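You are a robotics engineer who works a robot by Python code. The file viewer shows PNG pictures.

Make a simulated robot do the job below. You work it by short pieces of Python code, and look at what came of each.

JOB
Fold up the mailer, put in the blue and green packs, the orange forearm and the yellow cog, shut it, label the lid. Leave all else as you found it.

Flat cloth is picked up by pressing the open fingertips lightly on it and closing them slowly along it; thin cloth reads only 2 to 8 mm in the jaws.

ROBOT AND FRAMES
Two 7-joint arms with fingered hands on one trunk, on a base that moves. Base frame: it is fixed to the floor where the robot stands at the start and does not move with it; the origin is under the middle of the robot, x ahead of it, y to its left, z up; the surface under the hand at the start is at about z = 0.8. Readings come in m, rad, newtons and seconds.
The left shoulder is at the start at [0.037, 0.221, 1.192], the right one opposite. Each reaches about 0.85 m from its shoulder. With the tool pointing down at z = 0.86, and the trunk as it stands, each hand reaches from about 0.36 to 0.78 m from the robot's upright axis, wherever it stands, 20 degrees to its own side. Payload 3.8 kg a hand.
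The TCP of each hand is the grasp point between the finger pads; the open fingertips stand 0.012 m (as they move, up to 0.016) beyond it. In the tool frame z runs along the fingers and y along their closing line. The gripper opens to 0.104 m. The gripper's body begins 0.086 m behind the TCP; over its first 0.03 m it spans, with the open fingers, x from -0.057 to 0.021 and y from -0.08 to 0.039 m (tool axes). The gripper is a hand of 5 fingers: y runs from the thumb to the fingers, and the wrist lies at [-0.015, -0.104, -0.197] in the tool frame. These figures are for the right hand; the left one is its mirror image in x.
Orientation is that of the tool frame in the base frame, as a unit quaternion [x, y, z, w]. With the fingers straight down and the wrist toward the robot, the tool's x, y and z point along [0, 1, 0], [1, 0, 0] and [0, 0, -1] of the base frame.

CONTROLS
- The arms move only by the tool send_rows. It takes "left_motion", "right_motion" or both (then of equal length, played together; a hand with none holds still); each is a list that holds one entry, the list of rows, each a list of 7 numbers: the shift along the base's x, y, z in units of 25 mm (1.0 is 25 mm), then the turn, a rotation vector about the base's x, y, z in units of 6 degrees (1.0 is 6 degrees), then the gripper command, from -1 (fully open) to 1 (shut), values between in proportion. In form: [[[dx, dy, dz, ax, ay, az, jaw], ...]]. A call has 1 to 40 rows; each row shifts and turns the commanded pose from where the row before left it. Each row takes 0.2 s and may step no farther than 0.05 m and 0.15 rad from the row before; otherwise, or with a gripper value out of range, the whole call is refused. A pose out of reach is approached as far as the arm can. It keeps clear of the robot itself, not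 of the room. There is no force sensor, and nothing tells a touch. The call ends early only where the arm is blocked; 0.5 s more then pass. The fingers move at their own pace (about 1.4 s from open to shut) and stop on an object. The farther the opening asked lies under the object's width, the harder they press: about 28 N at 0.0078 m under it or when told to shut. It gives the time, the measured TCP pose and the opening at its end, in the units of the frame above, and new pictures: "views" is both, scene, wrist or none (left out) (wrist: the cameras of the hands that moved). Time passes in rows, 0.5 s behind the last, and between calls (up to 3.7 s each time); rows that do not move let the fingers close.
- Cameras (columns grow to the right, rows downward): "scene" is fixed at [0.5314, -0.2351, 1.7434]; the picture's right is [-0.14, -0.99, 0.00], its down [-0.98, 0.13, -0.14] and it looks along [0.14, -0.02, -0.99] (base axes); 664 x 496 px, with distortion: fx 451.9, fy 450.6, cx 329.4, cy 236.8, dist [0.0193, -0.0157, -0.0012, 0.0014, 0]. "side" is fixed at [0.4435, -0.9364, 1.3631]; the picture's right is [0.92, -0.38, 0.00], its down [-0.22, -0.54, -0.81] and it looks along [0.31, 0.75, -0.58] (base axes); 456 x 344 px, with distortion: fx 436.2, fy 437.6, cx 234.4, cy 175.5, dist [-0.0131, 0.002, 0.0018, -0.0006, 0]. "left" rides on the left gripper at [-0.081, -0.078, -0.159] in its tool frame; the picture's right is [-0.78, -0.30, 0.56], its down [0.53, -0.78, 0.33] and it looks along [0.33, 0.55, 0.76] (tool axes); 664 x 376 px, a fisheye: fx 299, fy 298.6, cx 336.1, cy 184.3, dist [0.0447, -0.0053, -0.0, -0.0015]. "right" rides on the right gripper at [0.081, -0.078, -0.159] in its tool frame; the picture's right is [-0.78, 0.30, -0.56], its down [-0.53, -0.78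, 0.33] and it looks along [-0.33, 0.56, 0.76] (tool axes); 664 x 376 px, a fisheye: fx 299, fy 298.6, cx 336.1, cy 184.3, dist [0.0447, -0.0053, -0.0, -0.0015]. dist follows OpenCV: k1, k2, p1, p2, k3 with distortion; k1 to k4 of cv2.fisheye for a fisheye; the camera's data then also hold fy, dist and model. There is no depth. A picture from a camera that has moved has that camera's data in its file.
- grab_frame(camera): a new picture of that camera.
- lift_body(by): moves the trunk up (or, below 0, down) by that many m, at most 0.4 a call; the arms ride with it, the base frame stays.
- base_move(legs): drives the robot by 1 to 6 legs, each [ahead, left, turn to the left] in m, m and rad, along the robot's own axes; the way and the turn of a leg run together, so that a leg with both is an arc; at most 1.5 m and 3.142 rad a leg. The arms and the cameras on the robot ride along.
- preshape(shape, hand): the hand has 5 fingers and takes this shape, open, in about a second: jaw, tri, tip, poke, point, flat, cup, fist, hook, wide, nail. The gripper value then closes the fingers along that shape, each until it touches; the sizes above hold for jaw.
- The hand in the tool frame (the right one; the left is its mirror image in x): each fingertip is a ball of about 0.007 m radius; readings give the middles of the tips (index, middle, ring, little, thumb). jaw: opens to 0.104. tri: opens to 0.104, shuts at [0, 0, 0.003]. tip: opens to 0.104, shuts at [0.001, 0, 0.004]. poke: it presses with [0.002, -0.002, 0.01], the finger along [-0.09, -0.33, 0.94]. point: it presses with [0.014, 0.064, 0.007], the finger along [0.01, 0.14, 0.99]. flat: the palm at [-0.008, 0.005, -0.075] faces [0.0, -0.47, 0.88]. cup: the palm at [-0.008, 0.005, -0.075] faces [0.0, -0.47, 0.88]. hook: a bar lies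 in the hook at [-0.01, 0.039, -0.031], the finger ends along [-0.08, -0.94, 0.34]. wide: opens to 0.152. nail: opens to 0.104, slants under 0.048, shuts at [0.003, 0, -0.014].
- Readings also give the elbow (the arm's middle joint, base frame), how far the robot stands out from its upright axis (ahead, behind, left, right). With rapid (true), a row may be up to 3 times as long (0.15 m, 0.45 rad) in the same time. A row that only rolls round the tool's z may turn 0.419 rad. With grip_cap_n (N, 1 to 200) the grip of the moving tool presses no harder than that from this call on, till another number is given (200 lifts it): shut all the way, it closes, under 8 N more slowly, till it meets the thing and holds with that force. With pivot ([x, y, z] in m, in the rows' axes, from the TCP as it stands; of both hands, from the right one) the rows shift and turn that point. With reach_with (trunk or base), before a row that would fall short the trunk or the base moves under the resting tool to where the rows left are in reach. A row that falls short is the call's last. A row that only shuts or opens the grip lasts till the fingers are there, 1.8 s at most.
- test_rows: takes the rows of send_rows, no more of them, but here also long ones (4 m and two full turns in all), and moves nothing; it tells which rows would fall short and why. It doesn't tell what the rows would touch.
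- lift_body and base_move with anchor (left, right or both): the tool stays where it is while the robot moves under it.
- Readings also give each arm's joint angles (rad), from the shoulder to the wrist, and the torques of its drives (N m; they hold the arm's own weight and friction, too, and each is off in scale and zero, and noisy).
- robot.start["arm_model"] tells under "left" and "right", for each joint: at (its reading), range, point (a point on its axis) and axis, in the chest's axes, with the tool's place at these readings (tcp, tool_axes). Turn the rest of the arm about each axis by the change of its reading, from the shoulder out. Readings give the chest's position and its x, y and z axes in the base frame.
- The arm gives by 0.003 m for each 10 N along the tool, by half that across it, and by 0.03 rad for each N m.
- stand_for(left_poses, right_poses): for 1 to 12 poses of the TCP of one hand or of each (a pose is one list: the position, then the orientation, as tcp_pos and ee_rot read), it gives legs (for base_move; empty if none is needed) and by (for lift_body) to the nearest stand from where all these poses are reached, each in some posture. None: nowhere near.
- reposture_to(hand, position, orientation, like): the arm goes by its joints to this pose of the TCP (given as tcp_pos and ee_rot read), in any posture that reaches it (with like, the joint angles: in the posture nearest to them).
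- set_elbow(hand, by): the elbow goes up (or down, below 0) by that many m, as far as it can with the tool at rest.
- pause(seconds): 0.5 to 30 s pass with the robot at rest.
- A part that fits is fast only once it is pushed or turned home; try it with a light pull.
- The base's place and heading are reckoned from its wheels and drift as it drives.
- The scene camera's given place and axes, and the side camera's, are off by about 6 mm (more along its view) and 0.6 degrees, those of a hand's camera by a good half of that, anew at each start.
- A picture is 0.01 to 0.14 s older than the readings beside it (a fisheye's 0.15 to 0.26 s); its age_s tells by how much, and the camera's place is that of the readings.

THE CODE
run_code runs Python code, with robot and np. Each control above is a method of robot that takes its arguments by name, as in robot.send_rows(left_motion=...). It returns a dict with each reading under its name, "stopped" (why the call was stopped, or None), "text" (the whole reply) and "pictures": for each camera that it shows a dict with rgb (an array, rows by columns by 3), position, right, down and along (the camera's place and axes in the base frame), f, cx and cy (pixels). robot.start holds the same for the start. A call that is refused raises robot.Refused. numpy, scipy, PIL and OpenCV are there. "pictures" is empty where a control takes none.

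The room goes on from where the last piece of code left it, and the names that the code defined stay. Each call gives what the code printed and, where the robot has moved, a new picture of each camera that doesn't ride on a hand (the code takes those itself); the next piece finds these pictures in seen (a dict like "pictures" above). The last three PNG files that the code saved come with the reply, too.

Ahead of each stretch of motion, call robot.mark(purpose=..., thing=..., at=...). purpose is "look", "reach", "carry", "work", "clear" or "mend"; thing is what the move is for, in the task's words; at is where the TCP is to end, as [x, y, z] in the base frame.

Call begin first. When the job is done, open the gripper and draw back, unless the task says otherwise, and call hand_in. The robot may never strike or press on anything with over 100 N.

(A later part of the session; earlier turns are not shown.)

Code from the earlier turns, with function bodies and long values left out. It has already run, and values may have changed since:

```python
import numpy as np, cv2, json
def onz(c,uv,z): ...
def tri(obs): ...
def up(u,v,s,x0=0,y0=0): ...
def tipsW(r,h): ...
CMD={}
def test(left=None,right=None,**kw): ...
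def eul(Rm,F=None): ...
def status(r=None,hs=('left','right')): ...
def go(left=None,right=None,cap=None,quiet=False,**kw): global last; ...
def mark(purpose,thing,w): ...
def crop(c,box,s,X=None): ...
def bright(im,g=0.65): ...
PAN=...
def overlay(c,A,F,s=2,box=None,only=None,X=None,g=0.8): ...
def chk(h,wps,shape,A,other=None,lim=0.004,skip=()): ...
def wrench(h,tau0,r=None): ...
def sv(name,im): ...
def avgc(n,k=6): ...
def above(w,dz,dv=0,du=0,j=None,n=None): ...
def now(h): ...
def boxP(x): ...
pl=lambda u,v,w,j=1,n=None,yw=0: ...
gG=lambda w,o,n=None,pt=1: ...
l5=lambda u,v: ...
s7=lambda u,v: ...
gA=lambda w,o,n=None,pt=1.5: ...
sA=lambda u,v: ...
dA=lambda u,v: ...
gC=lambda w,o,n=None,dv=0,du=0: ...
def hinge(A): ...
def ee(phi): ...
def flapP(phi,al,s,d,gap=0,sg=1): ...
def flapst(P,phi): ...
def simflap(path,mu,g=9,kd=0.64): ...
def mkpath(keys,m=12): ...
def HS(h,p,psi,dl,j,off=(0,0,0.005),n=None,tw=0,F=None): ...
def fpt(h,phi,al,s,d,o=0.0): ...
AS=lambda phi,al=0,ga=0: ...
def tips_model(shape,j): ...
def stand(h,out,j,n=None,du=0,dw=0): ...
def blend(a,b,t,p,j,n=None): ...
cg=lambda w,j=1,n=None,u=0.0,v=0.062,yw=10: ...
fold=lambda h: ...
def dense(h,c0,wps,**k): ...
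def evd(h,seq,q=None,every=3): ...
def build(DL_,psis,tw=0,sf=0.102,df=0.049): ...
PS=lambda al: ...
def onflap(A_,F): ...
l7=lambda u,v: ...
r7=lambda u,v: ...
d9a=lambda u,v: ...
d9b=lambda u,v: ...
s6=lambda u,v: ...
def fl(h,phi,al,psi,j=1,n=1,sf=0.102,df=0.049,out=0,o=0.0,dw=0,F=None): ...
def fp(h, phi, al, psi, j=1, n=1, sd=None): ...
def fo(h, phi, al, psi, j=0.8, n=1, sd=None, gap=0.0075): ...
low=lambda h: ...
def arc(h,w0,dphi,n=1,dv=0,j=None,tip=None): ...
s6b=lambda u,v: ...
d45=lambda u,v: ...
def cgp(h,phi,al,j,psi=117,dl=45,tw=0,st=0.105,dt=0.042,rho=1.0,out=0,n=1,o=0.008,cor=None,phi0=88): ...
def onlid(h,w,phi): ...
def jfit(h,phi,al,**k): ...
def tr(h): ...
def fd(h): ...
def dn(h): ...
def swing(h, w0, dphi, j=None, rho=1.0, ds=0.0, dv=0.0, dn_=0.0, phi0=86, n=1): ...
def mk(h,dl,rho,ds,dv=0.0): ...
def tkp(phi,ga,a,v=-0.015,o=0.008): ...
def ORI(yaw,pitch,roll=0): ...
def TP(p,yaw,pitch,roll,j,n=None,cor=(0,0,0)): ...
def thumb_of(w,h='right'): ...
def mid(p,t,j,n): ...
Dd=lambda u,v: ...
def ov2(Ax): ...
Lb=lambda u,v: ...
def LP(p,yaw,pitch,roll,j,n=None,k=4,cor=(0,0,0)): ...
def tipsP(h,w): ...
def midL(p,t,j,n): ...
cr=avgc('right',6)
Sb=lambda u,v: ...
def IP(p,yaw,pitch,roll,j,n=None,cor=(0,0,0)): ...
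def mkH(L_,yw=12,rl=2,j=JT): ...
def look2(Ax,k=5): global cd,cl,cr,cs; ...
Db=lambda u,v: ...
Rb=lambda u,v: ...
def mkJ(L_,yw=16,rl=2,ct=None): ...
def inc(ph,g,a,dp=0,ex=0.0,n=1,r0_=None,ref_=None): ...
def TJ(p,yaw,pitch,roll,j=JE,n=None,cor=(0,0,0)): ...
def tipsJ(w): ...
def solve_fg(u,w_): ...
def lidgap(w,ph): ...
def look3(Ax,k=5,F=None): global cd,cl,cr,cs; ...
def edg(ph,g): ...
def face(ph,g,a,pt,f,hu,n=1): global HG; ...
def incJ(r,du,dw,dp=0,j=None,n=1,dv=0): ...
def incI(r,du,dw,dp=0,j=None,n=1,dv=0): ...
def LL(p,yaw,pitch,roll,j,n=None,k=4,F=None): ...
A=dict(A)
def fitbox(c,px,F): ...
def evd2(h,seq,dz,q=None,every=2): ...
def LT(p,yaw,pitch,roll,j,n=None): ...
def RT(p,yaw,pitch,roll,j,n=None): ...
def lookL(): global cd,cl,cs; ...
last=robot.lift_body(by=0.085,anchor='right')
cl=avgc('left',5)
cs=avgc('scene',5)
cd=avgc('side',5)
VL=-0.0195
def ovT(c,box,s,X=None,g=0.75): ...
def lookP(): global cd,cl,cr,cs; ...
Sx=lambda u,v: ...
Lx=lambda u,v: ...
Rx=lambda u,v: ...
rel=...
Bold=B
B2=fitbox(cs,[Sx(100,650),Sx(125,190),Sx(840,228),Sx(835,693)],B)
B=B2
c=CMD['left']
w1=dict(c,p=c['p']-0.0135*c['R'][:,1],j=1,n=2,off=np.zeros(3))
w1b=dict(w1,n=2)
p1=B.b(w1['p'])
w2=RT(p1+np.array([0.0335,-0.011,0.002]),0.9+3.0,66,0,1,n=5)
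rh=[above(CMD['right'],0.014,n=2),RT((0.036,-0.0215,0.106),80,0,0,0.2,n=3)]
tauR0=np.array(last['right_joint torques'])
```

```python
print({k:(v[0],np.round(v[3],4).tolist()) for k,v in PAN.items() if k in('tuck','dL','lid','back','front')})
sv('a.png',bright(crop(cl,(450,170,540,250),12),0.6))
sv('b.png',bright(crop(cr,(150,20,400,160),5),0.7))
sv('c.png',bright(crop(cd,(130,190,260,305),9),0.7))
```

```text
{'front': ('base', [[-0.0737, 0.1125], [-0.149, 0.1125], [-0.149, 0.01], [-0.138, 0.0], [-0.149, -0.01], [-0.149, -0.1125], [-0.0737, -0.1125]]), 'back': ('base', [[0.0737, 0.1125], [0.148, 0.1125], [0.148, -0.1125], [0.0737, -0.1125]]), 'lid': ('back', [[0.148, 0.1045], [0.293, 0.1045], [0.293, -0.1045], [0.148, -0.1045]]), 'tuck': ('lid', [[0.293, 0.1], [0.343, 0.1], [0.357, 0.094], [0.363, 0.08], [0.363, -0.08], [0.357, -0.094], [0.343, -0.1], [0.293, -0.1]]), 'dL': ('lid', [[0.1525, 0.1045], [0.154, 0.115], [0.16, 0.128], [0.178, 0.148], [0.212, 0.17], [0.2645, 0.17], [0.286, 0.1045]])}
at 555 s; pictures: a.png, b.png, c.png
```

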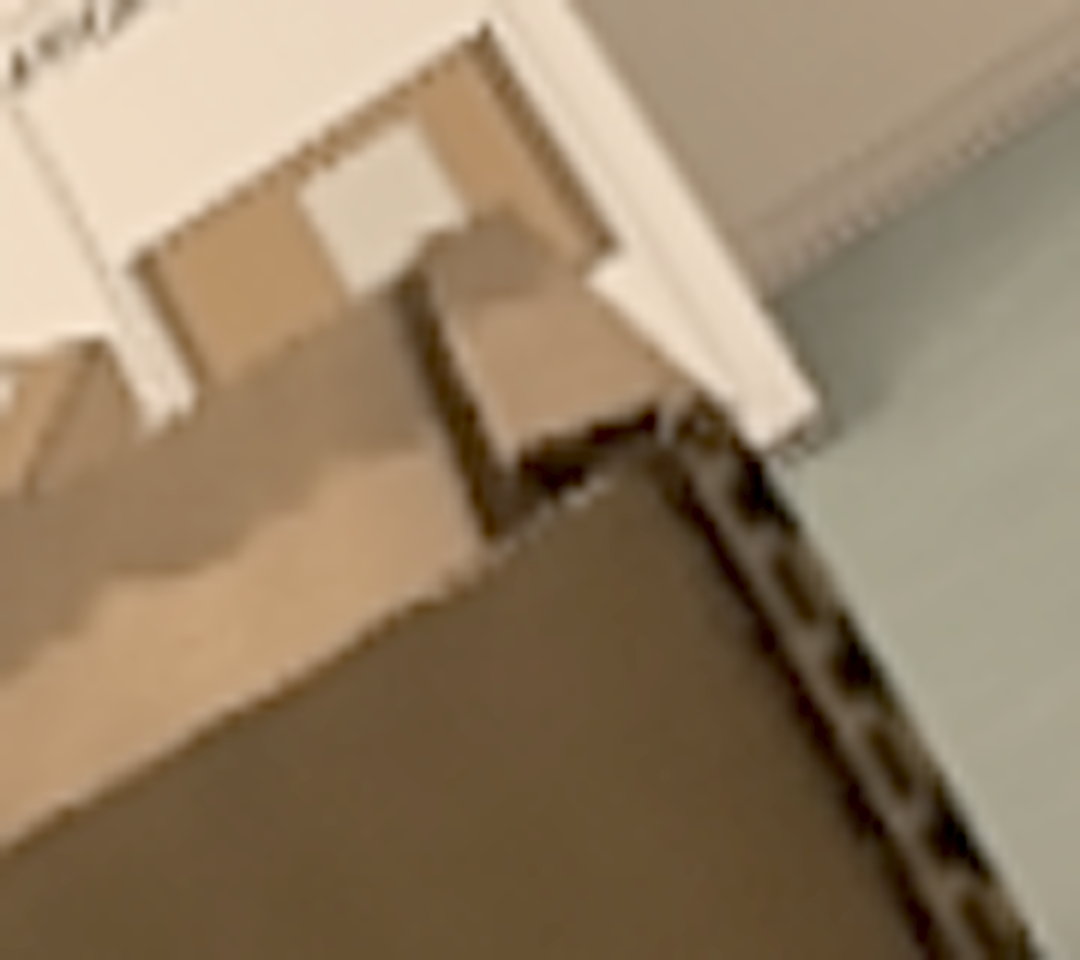

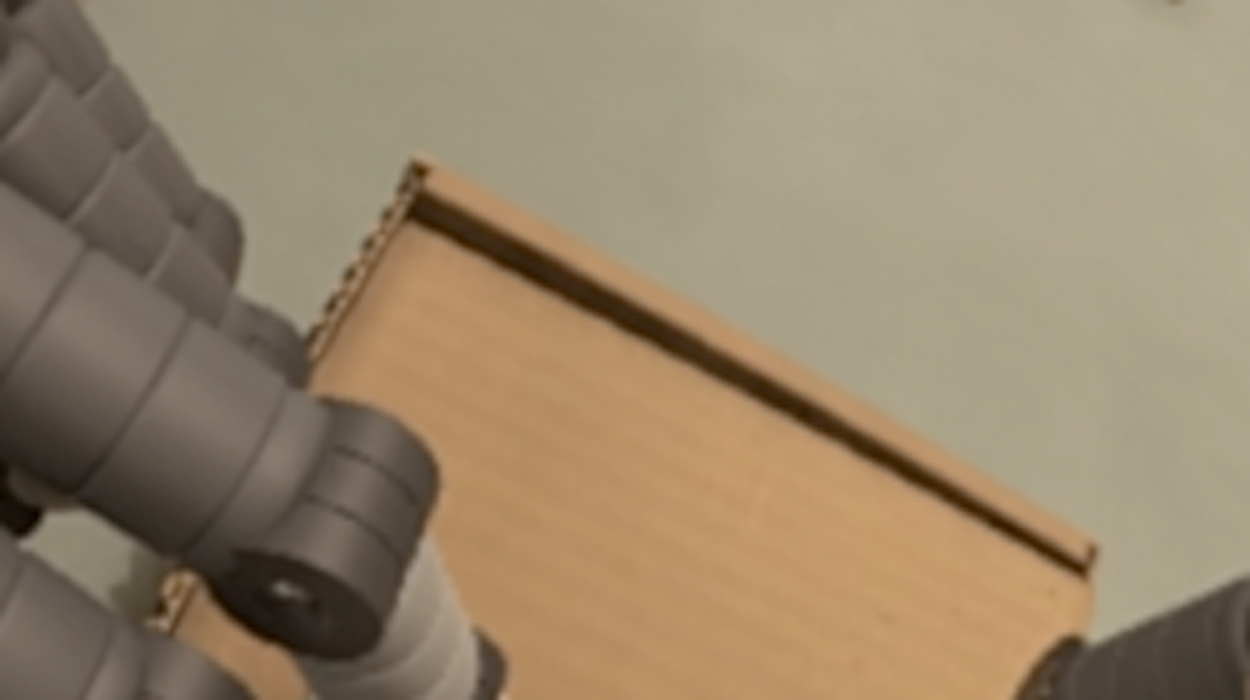

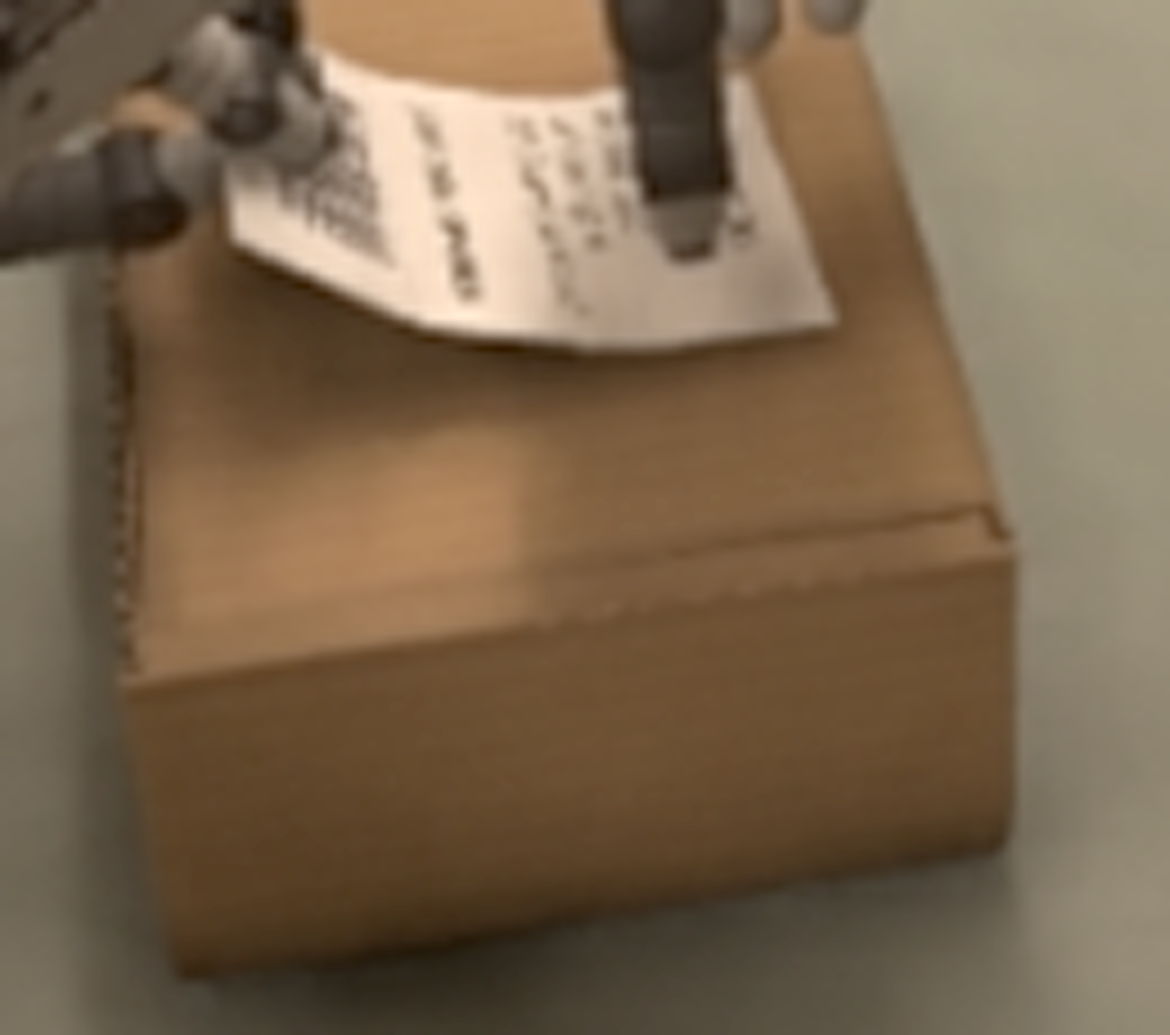

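```python
Dx=lambda u,v:up(u,v,9,130,190)
for k,ob in dict(fr=[(cs,Sx(692,598)),(cl,Lx(486,272)),(cr,Rx(77,778)),(cd,Dx(232,243))],br=[(cl,Lx(703,411)),(cd,Dx(835,325))],bl=[(cr,Rx(697,590)),(cd,Dx(745,75))]).items():
    X,r=tri(ob); print(k,B.b(X).round(4),r)
for w in (0.075,0.077):
    print(w,'R far edge',B.b(onz(cr,np.array([Rx(695,610),Rx(681,730),Rx(670,850)]),0.799+w)).round(4)[:,:2].tolist(),'R right edge',B.b(onz(cr,np.array([Rx(570,960),Rx(450,932)]),0.799+w)).round(4)[:,:2].tolist(),'R left edge',B.b(onz(cr,np.array([Rx(640,568),Rx(560,533)]),0.799+w)).round(4)[:,:2].tolist())
print('R hinge edge',B.b(onz(cr,np.array([Rx(828,400),Rx(790,690),Rx(735,1020)]),0.799+0.077)).round(4)[:,:2].tolist())
print('fl scene',B.b(onz(cs,np.array([Sx(436,593),Sx(692,598)]),0.799+0.116)).round(4))
print('side br,bl',B.b(onz(cd,np.array([Dx(835,325),Dx(745,75),Dx(1012,545),Dx(985,510)]),0.799+0.077)).round(4))
```

```text
fr [-0.0487 -0.062   0.1194] [array([ 0.1, -0.3]), array([-0.9,  0.2]), array([-1.8, -0.4]), array([0.3, 0.1])]
br [ 0.055  -0.058   0.0785] [array([-0.1, -0. ]), array([0. , 0.1])]
bl [0.0502 0.0155 0.0789] [array([ 0.6, -0.1]), array([-0.2,  0.2])]
0.075 R far edge [[0.0523, 0.013], [0.054, -0.0117], [0.0562, -0.0348]] R right edge [[0.0405, -0.059], [0.018, -0.0598]] R left edge [[0.0386, 0.0167], [0.0207, 0.0166]]
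0.077 R far edge [[0.0512, 0.012], [0.0528, -0.0125], [0.055, -0.0353]] R right edge [[0.0395, -0.0593], [0.0173, -0.0601]] R left edge [[0.0376, 0.0156], [0.0199, 0.0156]]
R hinge edge [[0.0759, 0.0754], [0.0762, 0.0037], [0.0749, -0.0629]]
fl scene [[-0.0519  0.0152  0.116 ]
 [-0.0492 -0.0625  0.116 ]]
side br,bl [[ 0.0553 -0.0563  0.077 ]
 [ 0.0509  0.0184  0.077 ]
 [ 0.0749 -0.1166  0.077 ]
 [ 0.0722 -0.1076  0.077 ]]
at 555 s; pictures: none, as the robot has not moved
```

```python
pL=B.b(CMD['left']['p'])
wc=RT(pL+np.array([0.004,0.0025,-0.001]),3.9-2.4,66,0,1,n=2)
rp=[RT((0.036,-0.0215,0.094),80,0,0,0.2,n=3),RT((0.036,-0.0215,0.082),80,0,0,0.2,n=4)]
mark('work','label',rp[-1])
go(left=[wc],right=rp)
print('force',wrench('right',tauR0)); print('now',B.b(now('right')[0]))
lookP()
sv('a.png',bright(crop(cd,(130,190,260,305),9),0.7))
```

```text
t 556.9 7 rows
left tri tcp [-0.0369 -0.0181  0.1088] ypr [ 1.6 66.5  0.3] err mm [ 0.4  1.  -1.4] deg [ 0.3 -0.5  0.1] w 0.0051
   idx [-0.0308 -0.027   0.1137] mid [-0.0304 -0.0076  0.1136] thumb [-0.0392 -0.0198  0.1052] | tool idx [-0.009, 0.0069, 0.0034] th [-0.0017, -0.0042, -0.0007]
   q [0.202, 0.12, -1.258, 1.702, 1.485, 1.346, -1.574] tau [5.27, -4.98, 0.38, 6.23, -1.48, 0.04, 0.05] elbow [-0.34  0.31  0.11]
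right jaw tcp [ 0.0368 -0.0201  0.0903] ypr [80.2  0.2  0.2] err mm [0.8 1.4 8.3] deg [0.2 0.1 0.2] w 0.043
   idx [0.0351 0.0087 0.0863] mid [0.0526 0.0048 0.0871] thumb [ 0.0314 -0.0484  0.0873] | tool idx [0.0066, 0.0281, 0.0041] th [0.0005, -0.0288, 0.0029]
   q [1.117, 0.768, -1.18, 1.672, 1.613, -1.094, -0.74] tau [8.17, 3.16, 2.17, 0.0, -0.81, 0.03, -0.2] elbow [-0.22 -0.33  0.29]
force (array([ 1.1705, -0.0617, 12.2615]), array([0.1116, 0.6441, 0.3759]), array([ 0.24,  0.07, -0.31,  0.  ,  0.01,  0.01, -0.  ]))
now [ 0.0364 -0.021   0.0899]
at 557 s; pictures: scene, side, b.png, c.png, a.png
```

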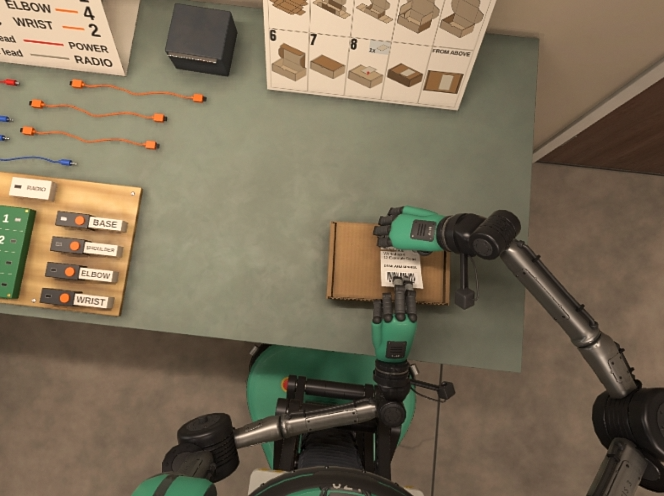

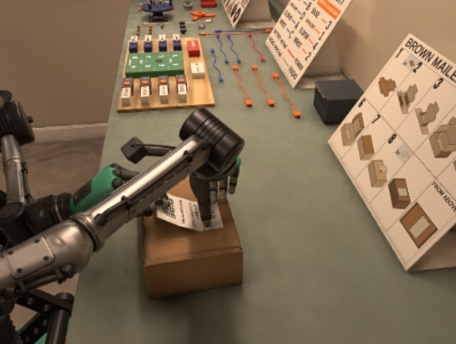

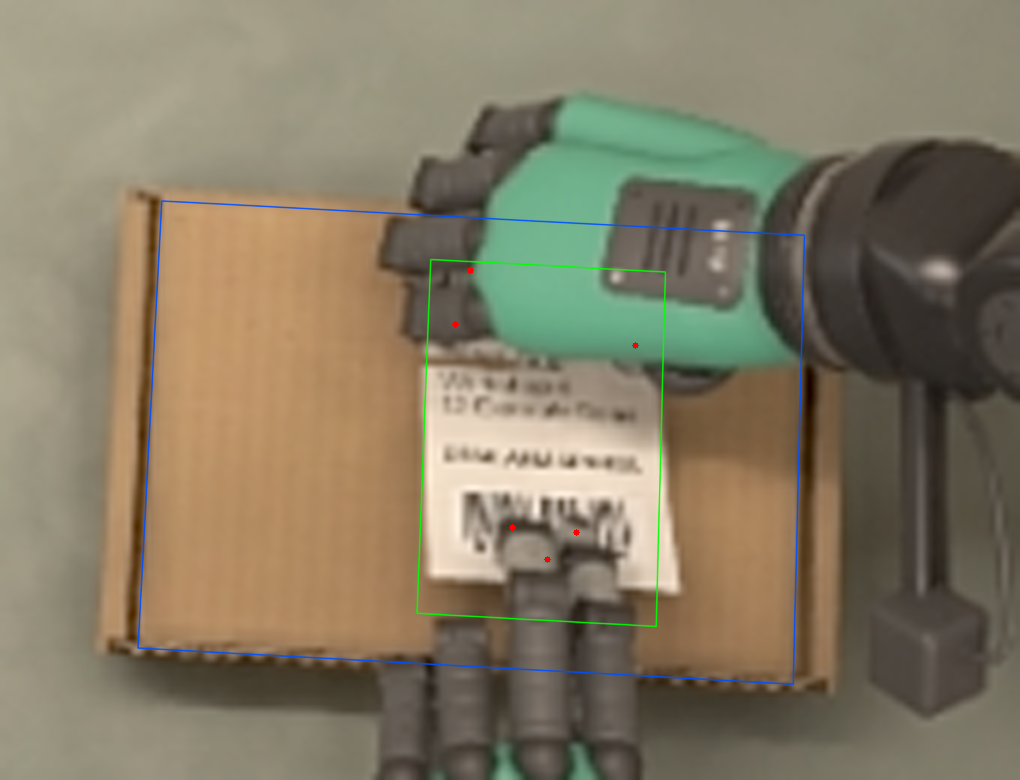

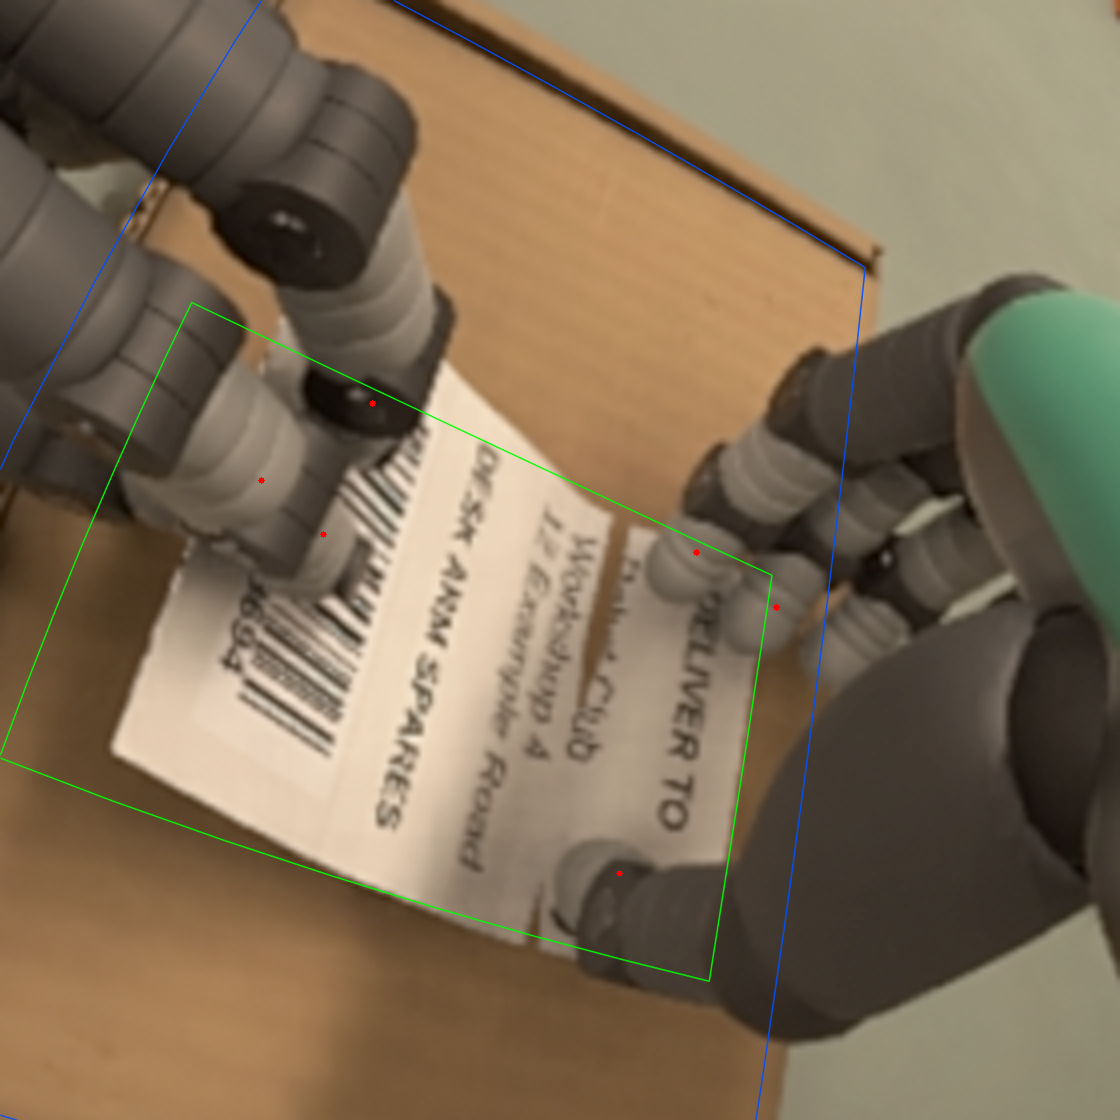

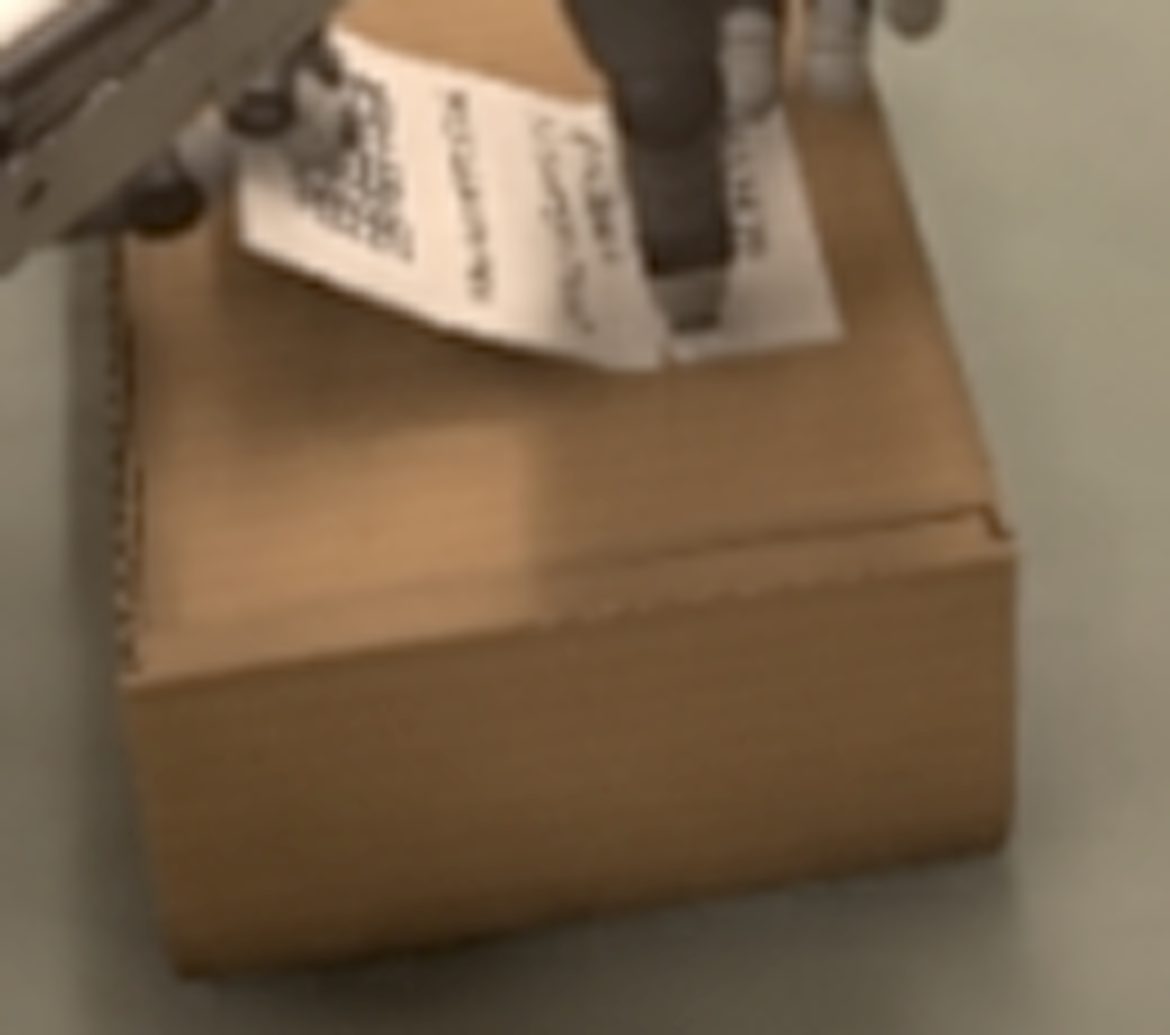

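```python
pL=B.b(CMD['left']['p'])
rel=[RT(pL+np.array([0.001,0,0.004]),1.5,66,0,0.66,n=2),RT(pL+np.array([0.001,0,0.004]),1.5,66,0,0.66,n=1),RT(pL+np.array([-0.028,0,0.007]),1.5,65,0,0.66,n=4)]
chk('left',rel,'tri',A,other=(CMD['right'],'jaw'),lim=0.012)
```

```text
1 ['front:thP 10', 'lid:thP 12']
2 ['front:thP 10', 'lid:thP 12']
3 ['front:thP 9']
4 ['front:thP 10']
at 557 s; pictures: none, as the robot has not moved
```

```python
mark('clear','label',rel[-1])
go(left=rel)
status(hs=['right']); print('force',wrench('right',tauR0))
lookP()
```

```text
t 558.8 7 rows
left tri tcp [-0.0657 -0.0185  0.1155] ypr [ 1.  65.4  0.2] err mm [-0.4  0.6 -1.7] deg [ 0.2 -0.4 -0.5] w 0.0175
   idx [-0.0552 -0.0267  0.1276] mid [-0.0562 -0.01    0.127 ] thumb [-0.0713 -0.0165  0.0984] | tool idx [-0.0083, 0.0154, 0.0044] th [0.002, -0.0178, 0.0021]
   q [0.166, 0.133, -1.302, 1.765, 1.475, 1.379, -1.623] tau [3.97, -4.86, -0.55, 6.29, -1.39, -0.46, 0.15] elbow [-0.35  0.31  0.1 ]
right jaw tcp [ 0.0354 -0.0203  0.0898] ypr [80.3  0.6 -0. ] err mm [-0.6  1.2  7.8] deg [ 0.6 -0.1  0.3] w 0.0422
   idx [0.0345 0.0078 0.0862] mid [0.0505 0.0053 0.0863] thumb [ 0.031  -0.0481  0.0873] | tool idx [0.0056, 0.0275, 0.0039] th [-0.0004, -0.0282, 0.0022]
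   q [1.114, 0.771, -1.176, 1.674, 1.618, -1.089, -0.745] tau [8.33, 4.58, 3.01, -0.22, -1.08, 0.26, -0.22] elbow [-0.22 -0.33  0.29]
force (array([ 3.9315,  2.891 , 11.509 ]), array([-0.3314,  1.4818,  0.8823]), array([ 0.05,  0.01, -0.06,  0.  ,  0.  ,  0.  , -0.  ]))
at 559 s; pictures: scene, side, a.png, b.png, c.png
```

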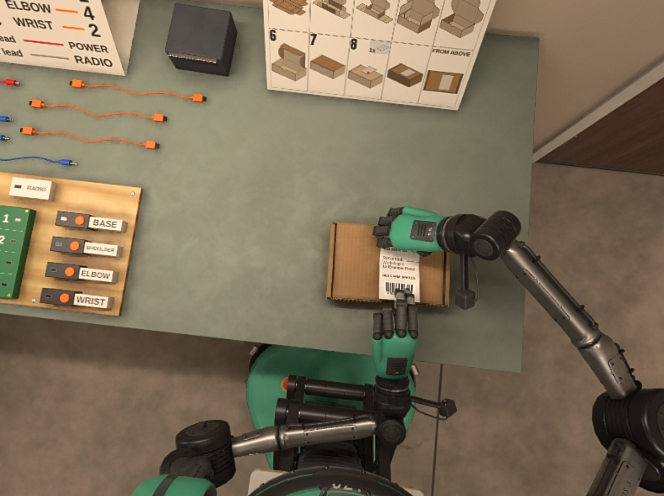

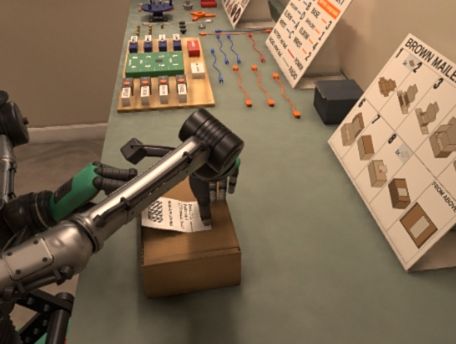

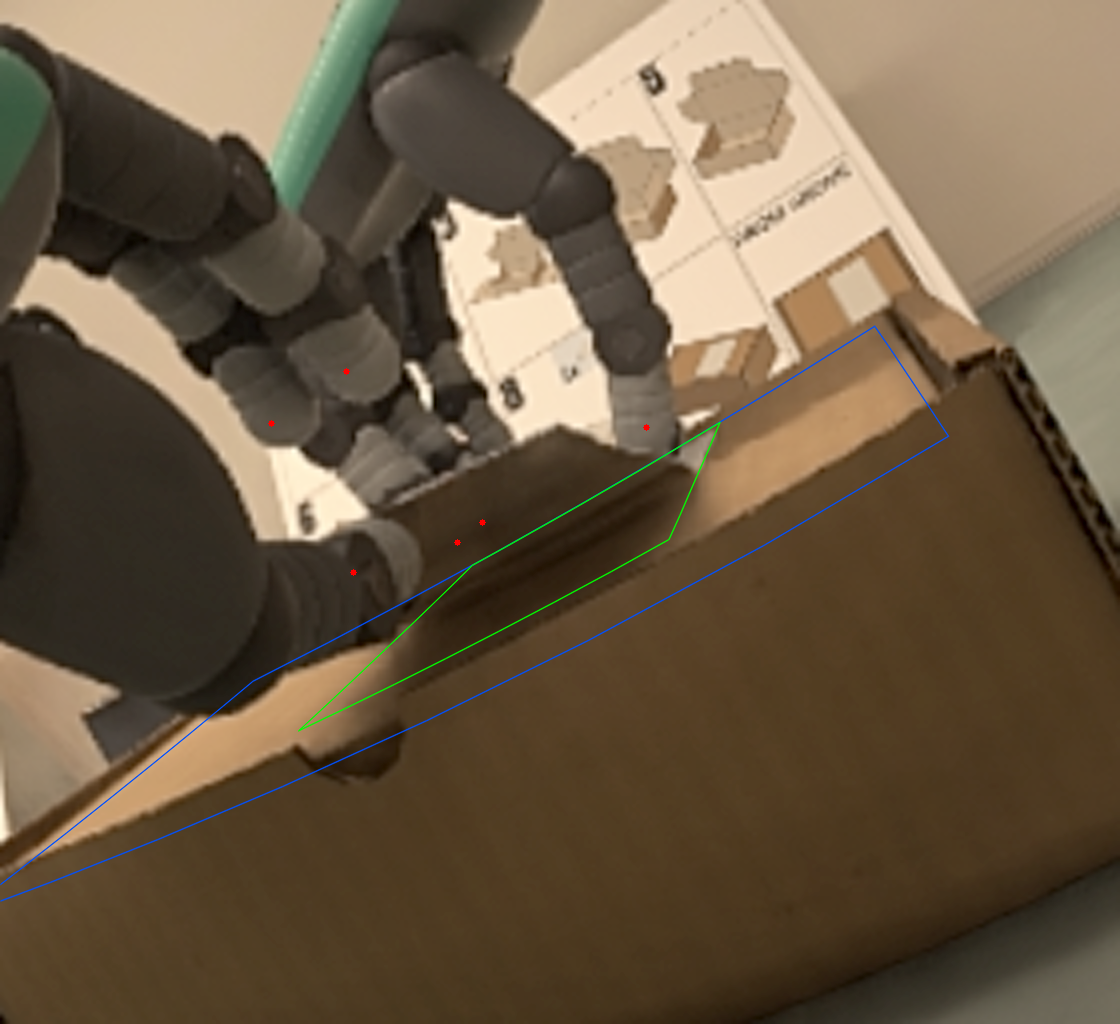

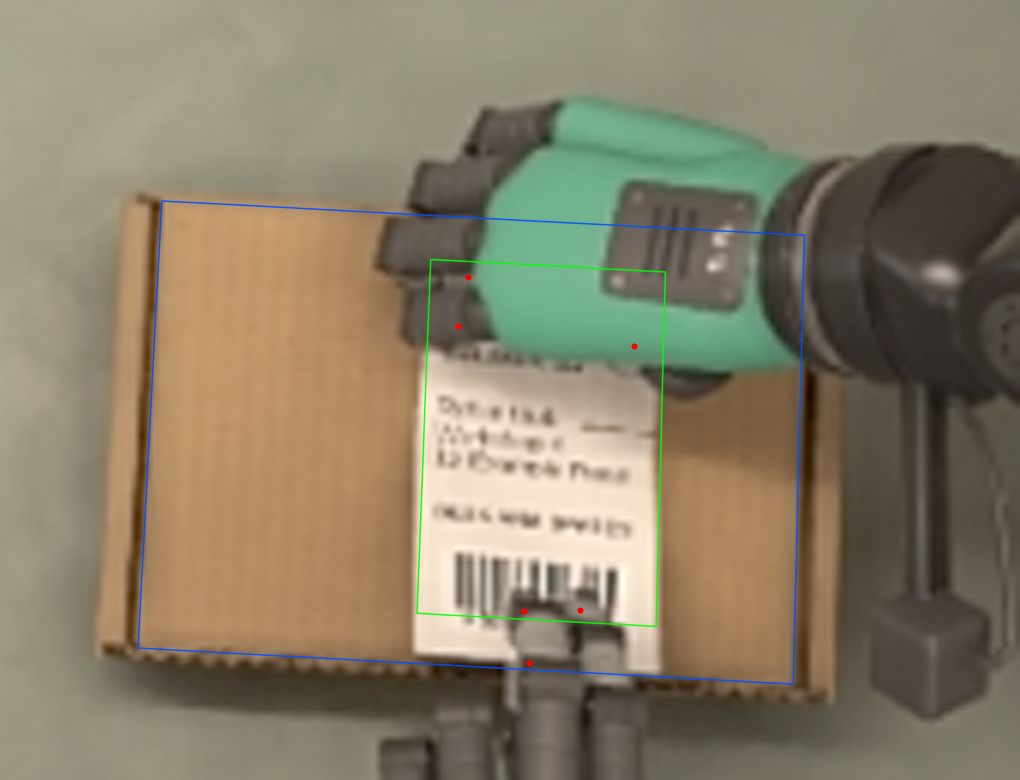

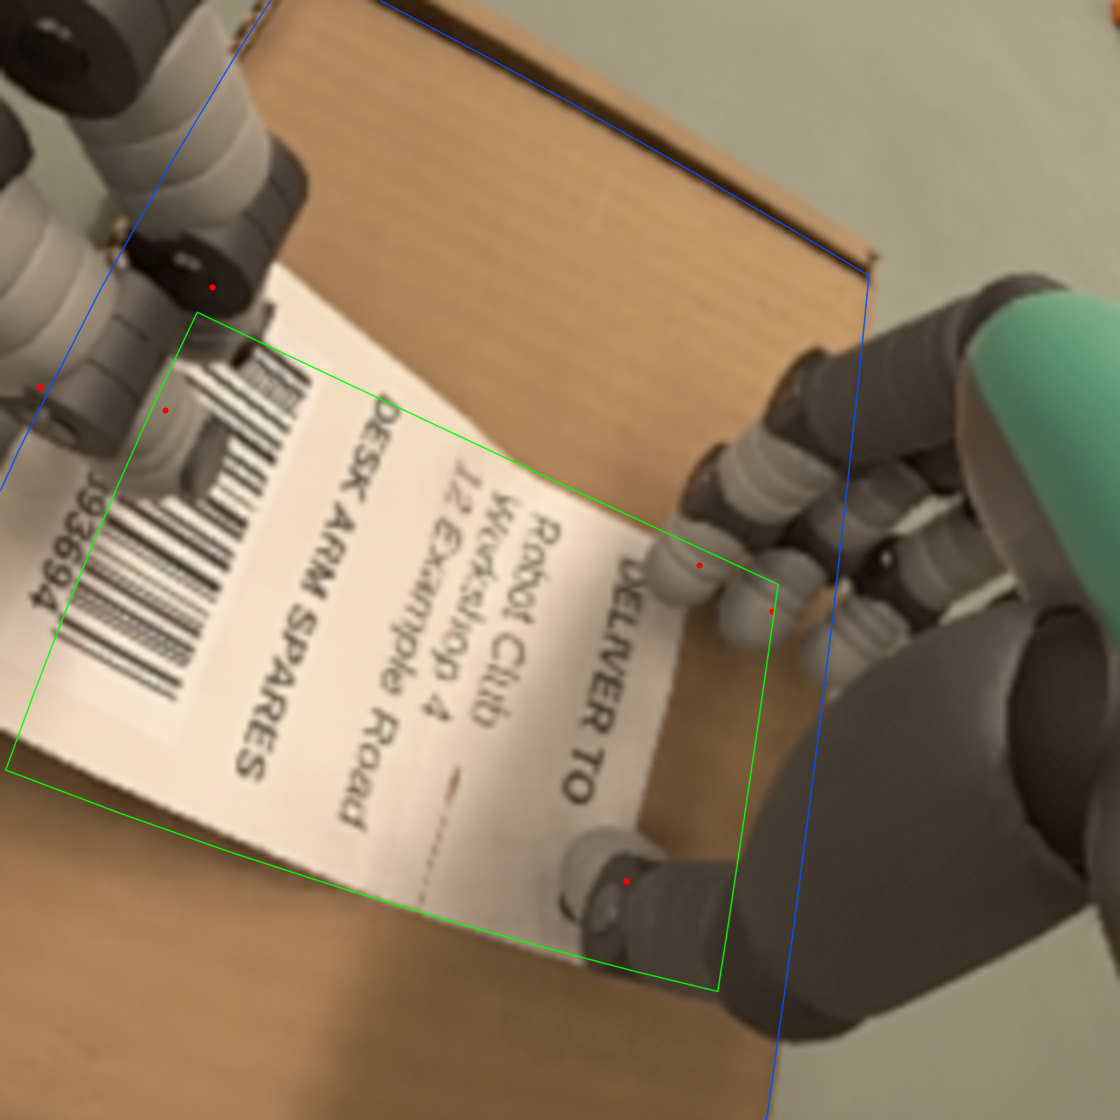

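```python
cl=avgc('left',10); cr=avgc('right',6); cd=avgc('side',8)
sv('a.png',bright(crop(cl,(315,205,445,305),9),0.5))
sv('b.png',bright(crop(cr,(90,60,300,280),5),0.7))
sv('c.png',bright(crop(cd,(100,160,230,250),9),0.7))
B3=fitbox(cs,[Sx(99,657),Sx(126,198),Sx(840,236),Sx(834,702)],B); print(B.b(np.r_[B3.cen,0.8]))
print('R far edge',B3.b(onz(cr,np.array([Rx(684,630),Rx(660,725),Rx(637,828)]),0.799+0.077)).round(4)[:,:2].tolist())
X,r=tri([(cs,Sx(662,675)),(cl,Lx(560,425))]); print('fr',B3.b(X),r)
print('L tips',B3.b(tipsW(last,'left'))[[0,1,4]].round(4))
```

```text
[ 0.5837 -0.3576] -10.897372535391405 [-0.8  0.6 -0.9 -0.6  1.1 -0.2  0.6  0.2]
[-0.0026 -0.      0.001 ]
R far edge [[0.0416, -0.0], [0.0403, -0.0183], [0.0396, -0.0367]]
fr [-0.0699 -0.0576  0.1019] [array([ 0.3, -0.1]), array([-0.8,  0.7])]
L tips [[-0.0525 -0.0268  0.1276]
 [-0.0536 -0.0101  0.127 ]
 [-0.0687 -0.0167  0.0984]]
at 559 s; pictures: a.png, b.png, c.png
```

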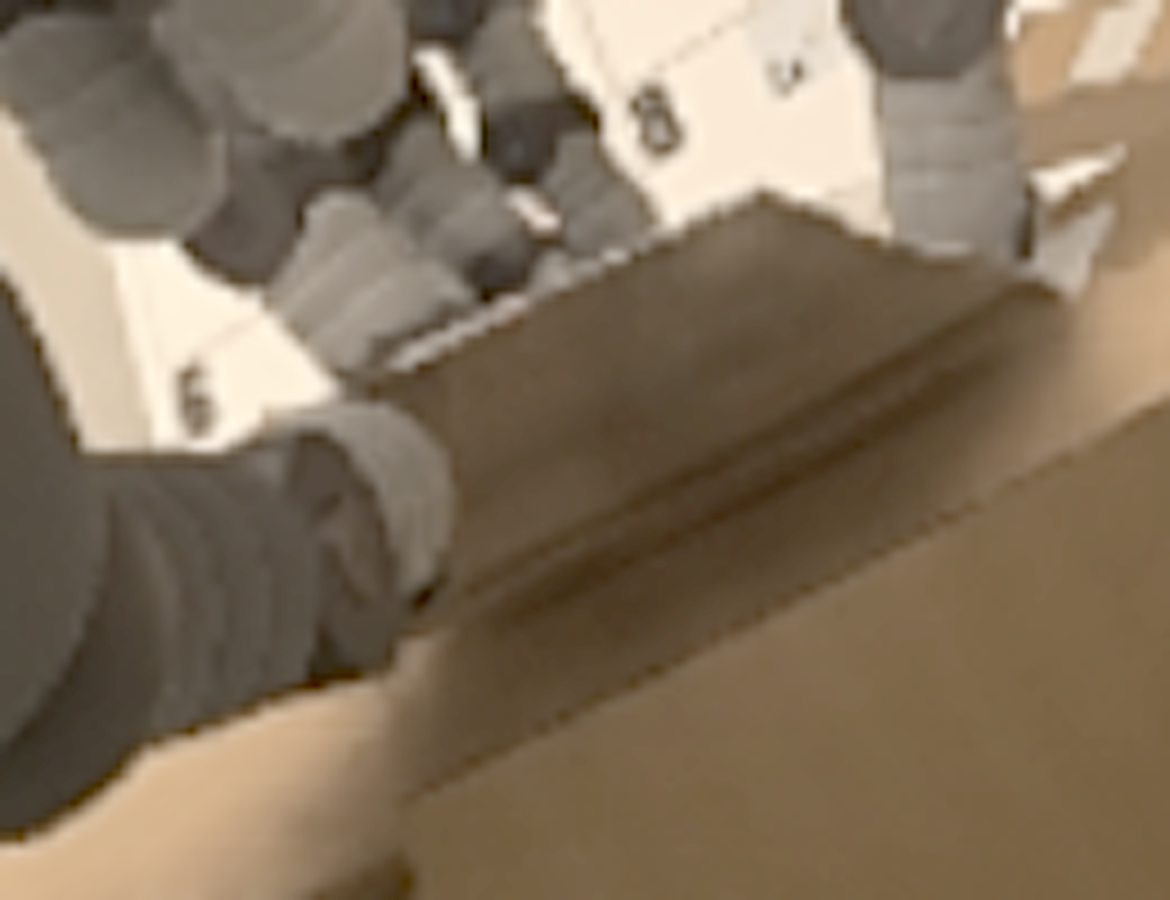

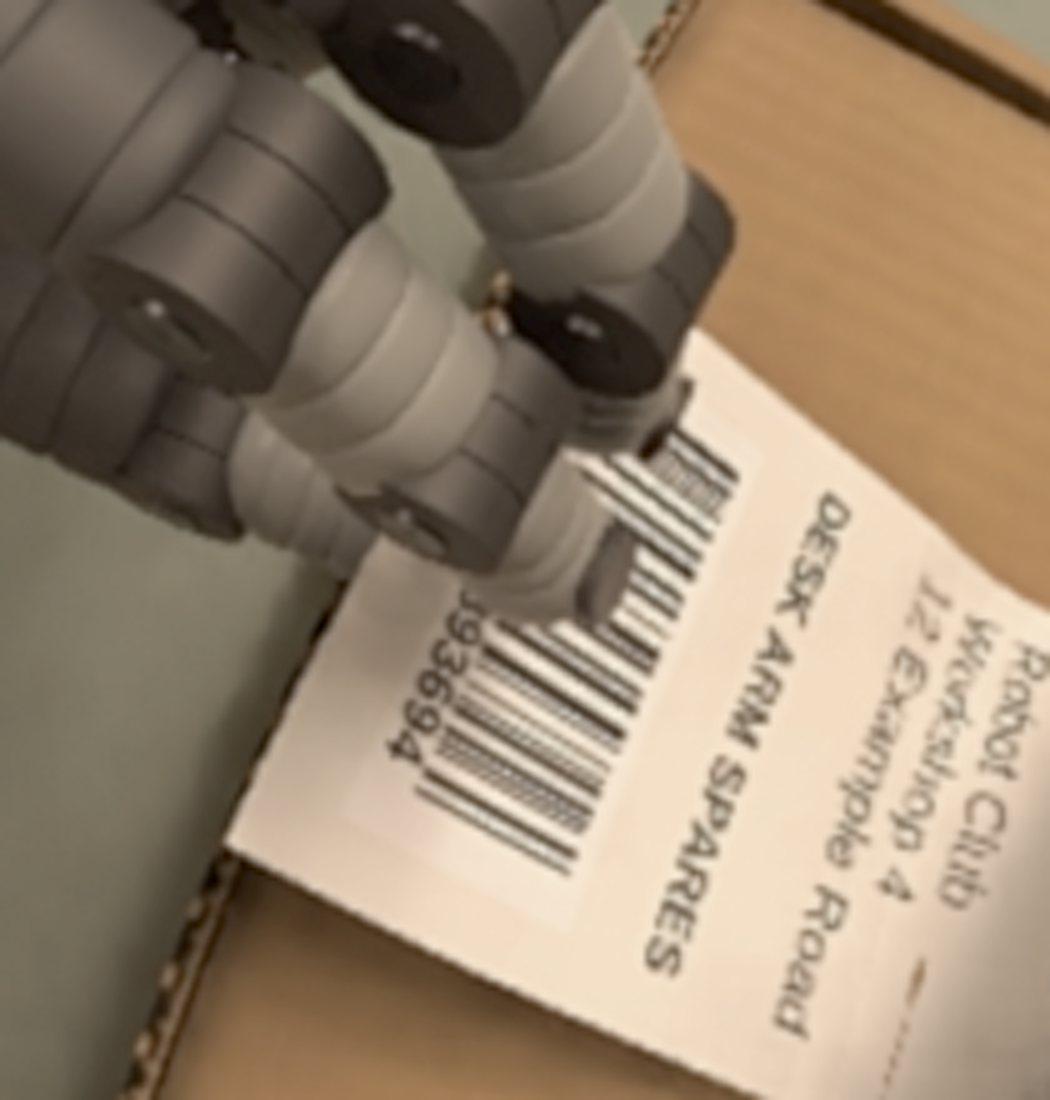

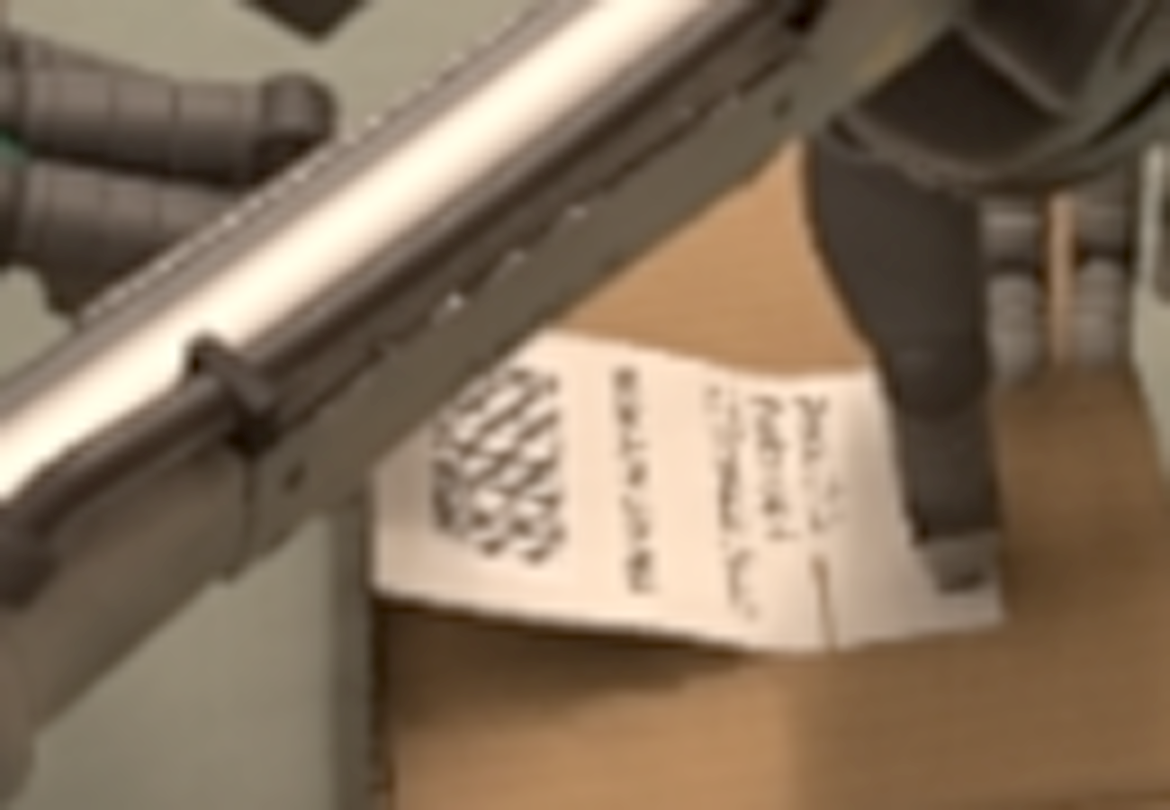

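```python
B=B3
c=CMD['left']
wf=above(c,0.0,du=0.017,dv=-0.002,n=5)
ru=above(CMD['right'],0.019,du=0.0026,n=2)
mark('mend','label',wf)
go(left=[dict(c,n=2),wf],right=[ru])
def lookQ():
    lookP()
    sv('a.png',bright(crop(cl,(280,170,480,330),6),0.5))
lookQ()
print('L tips',B.b(tipsW(last,'left'))[[0,1,4]].round(4))
```

```text
t 560.8 7 rows
left tri tcp [-0.0462 -0.0204  0.1162] ypr [ 1.3 65.1  0.3] err mm [-0.5  0.8 -1. ] deg [ 0.3 -0.1 -0.3] w 0.0153
   idx [-0.0355 -0.0286  0.1283] mid [-0.0366 -0.0119  0.1277] thumb [-0.0503 -0.0202  0.0996] | tool idx [-0.0083, 0.0154, 0.0044] th [0.0002, -0.0168, 0.0032]
   q [0.183, 0.126, -1.274, 1.751, 1.496, 1.354, -1.618] tau [5.22, -3.92, 0.81, 5.97, -1.21, -0.19, 0.13] elbow [-0.35  0.31  0.11]
right jaw tcp [ 0.0404 -0.022   0.1006] ypr [80.4  0.   0.5] err mm [-0.8 -0.6 -0.4] deg [0.1 0.5 0.3] w 0.0414
   idx [0.0385 0.0071 0.0966] mid [0.0555 0.0036 0.0967] thumb [ 0.0352 -0.0498  0.0976] | tool idx [0.0067, 0.0284, 0.0041] th [0.0004, -0.0283, 0.003]
   q [1.136, 0.77, -1.168, 1.677, 1.621, -1.122, -0.724] tau [13.06, 2.25, 7.0, 1.7, 0.46, 0.56, -0.04] elbow [-0.21 -0.33  0.29]
L tips [[-0.0355 -0.0286  0.1283]
 [-0.0366 -0.0119  0.1277]
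 [-0.0503 -0.0202  0.0996]]
at 561 s; pictures: scene, side, b.png, c.png, a.png
```

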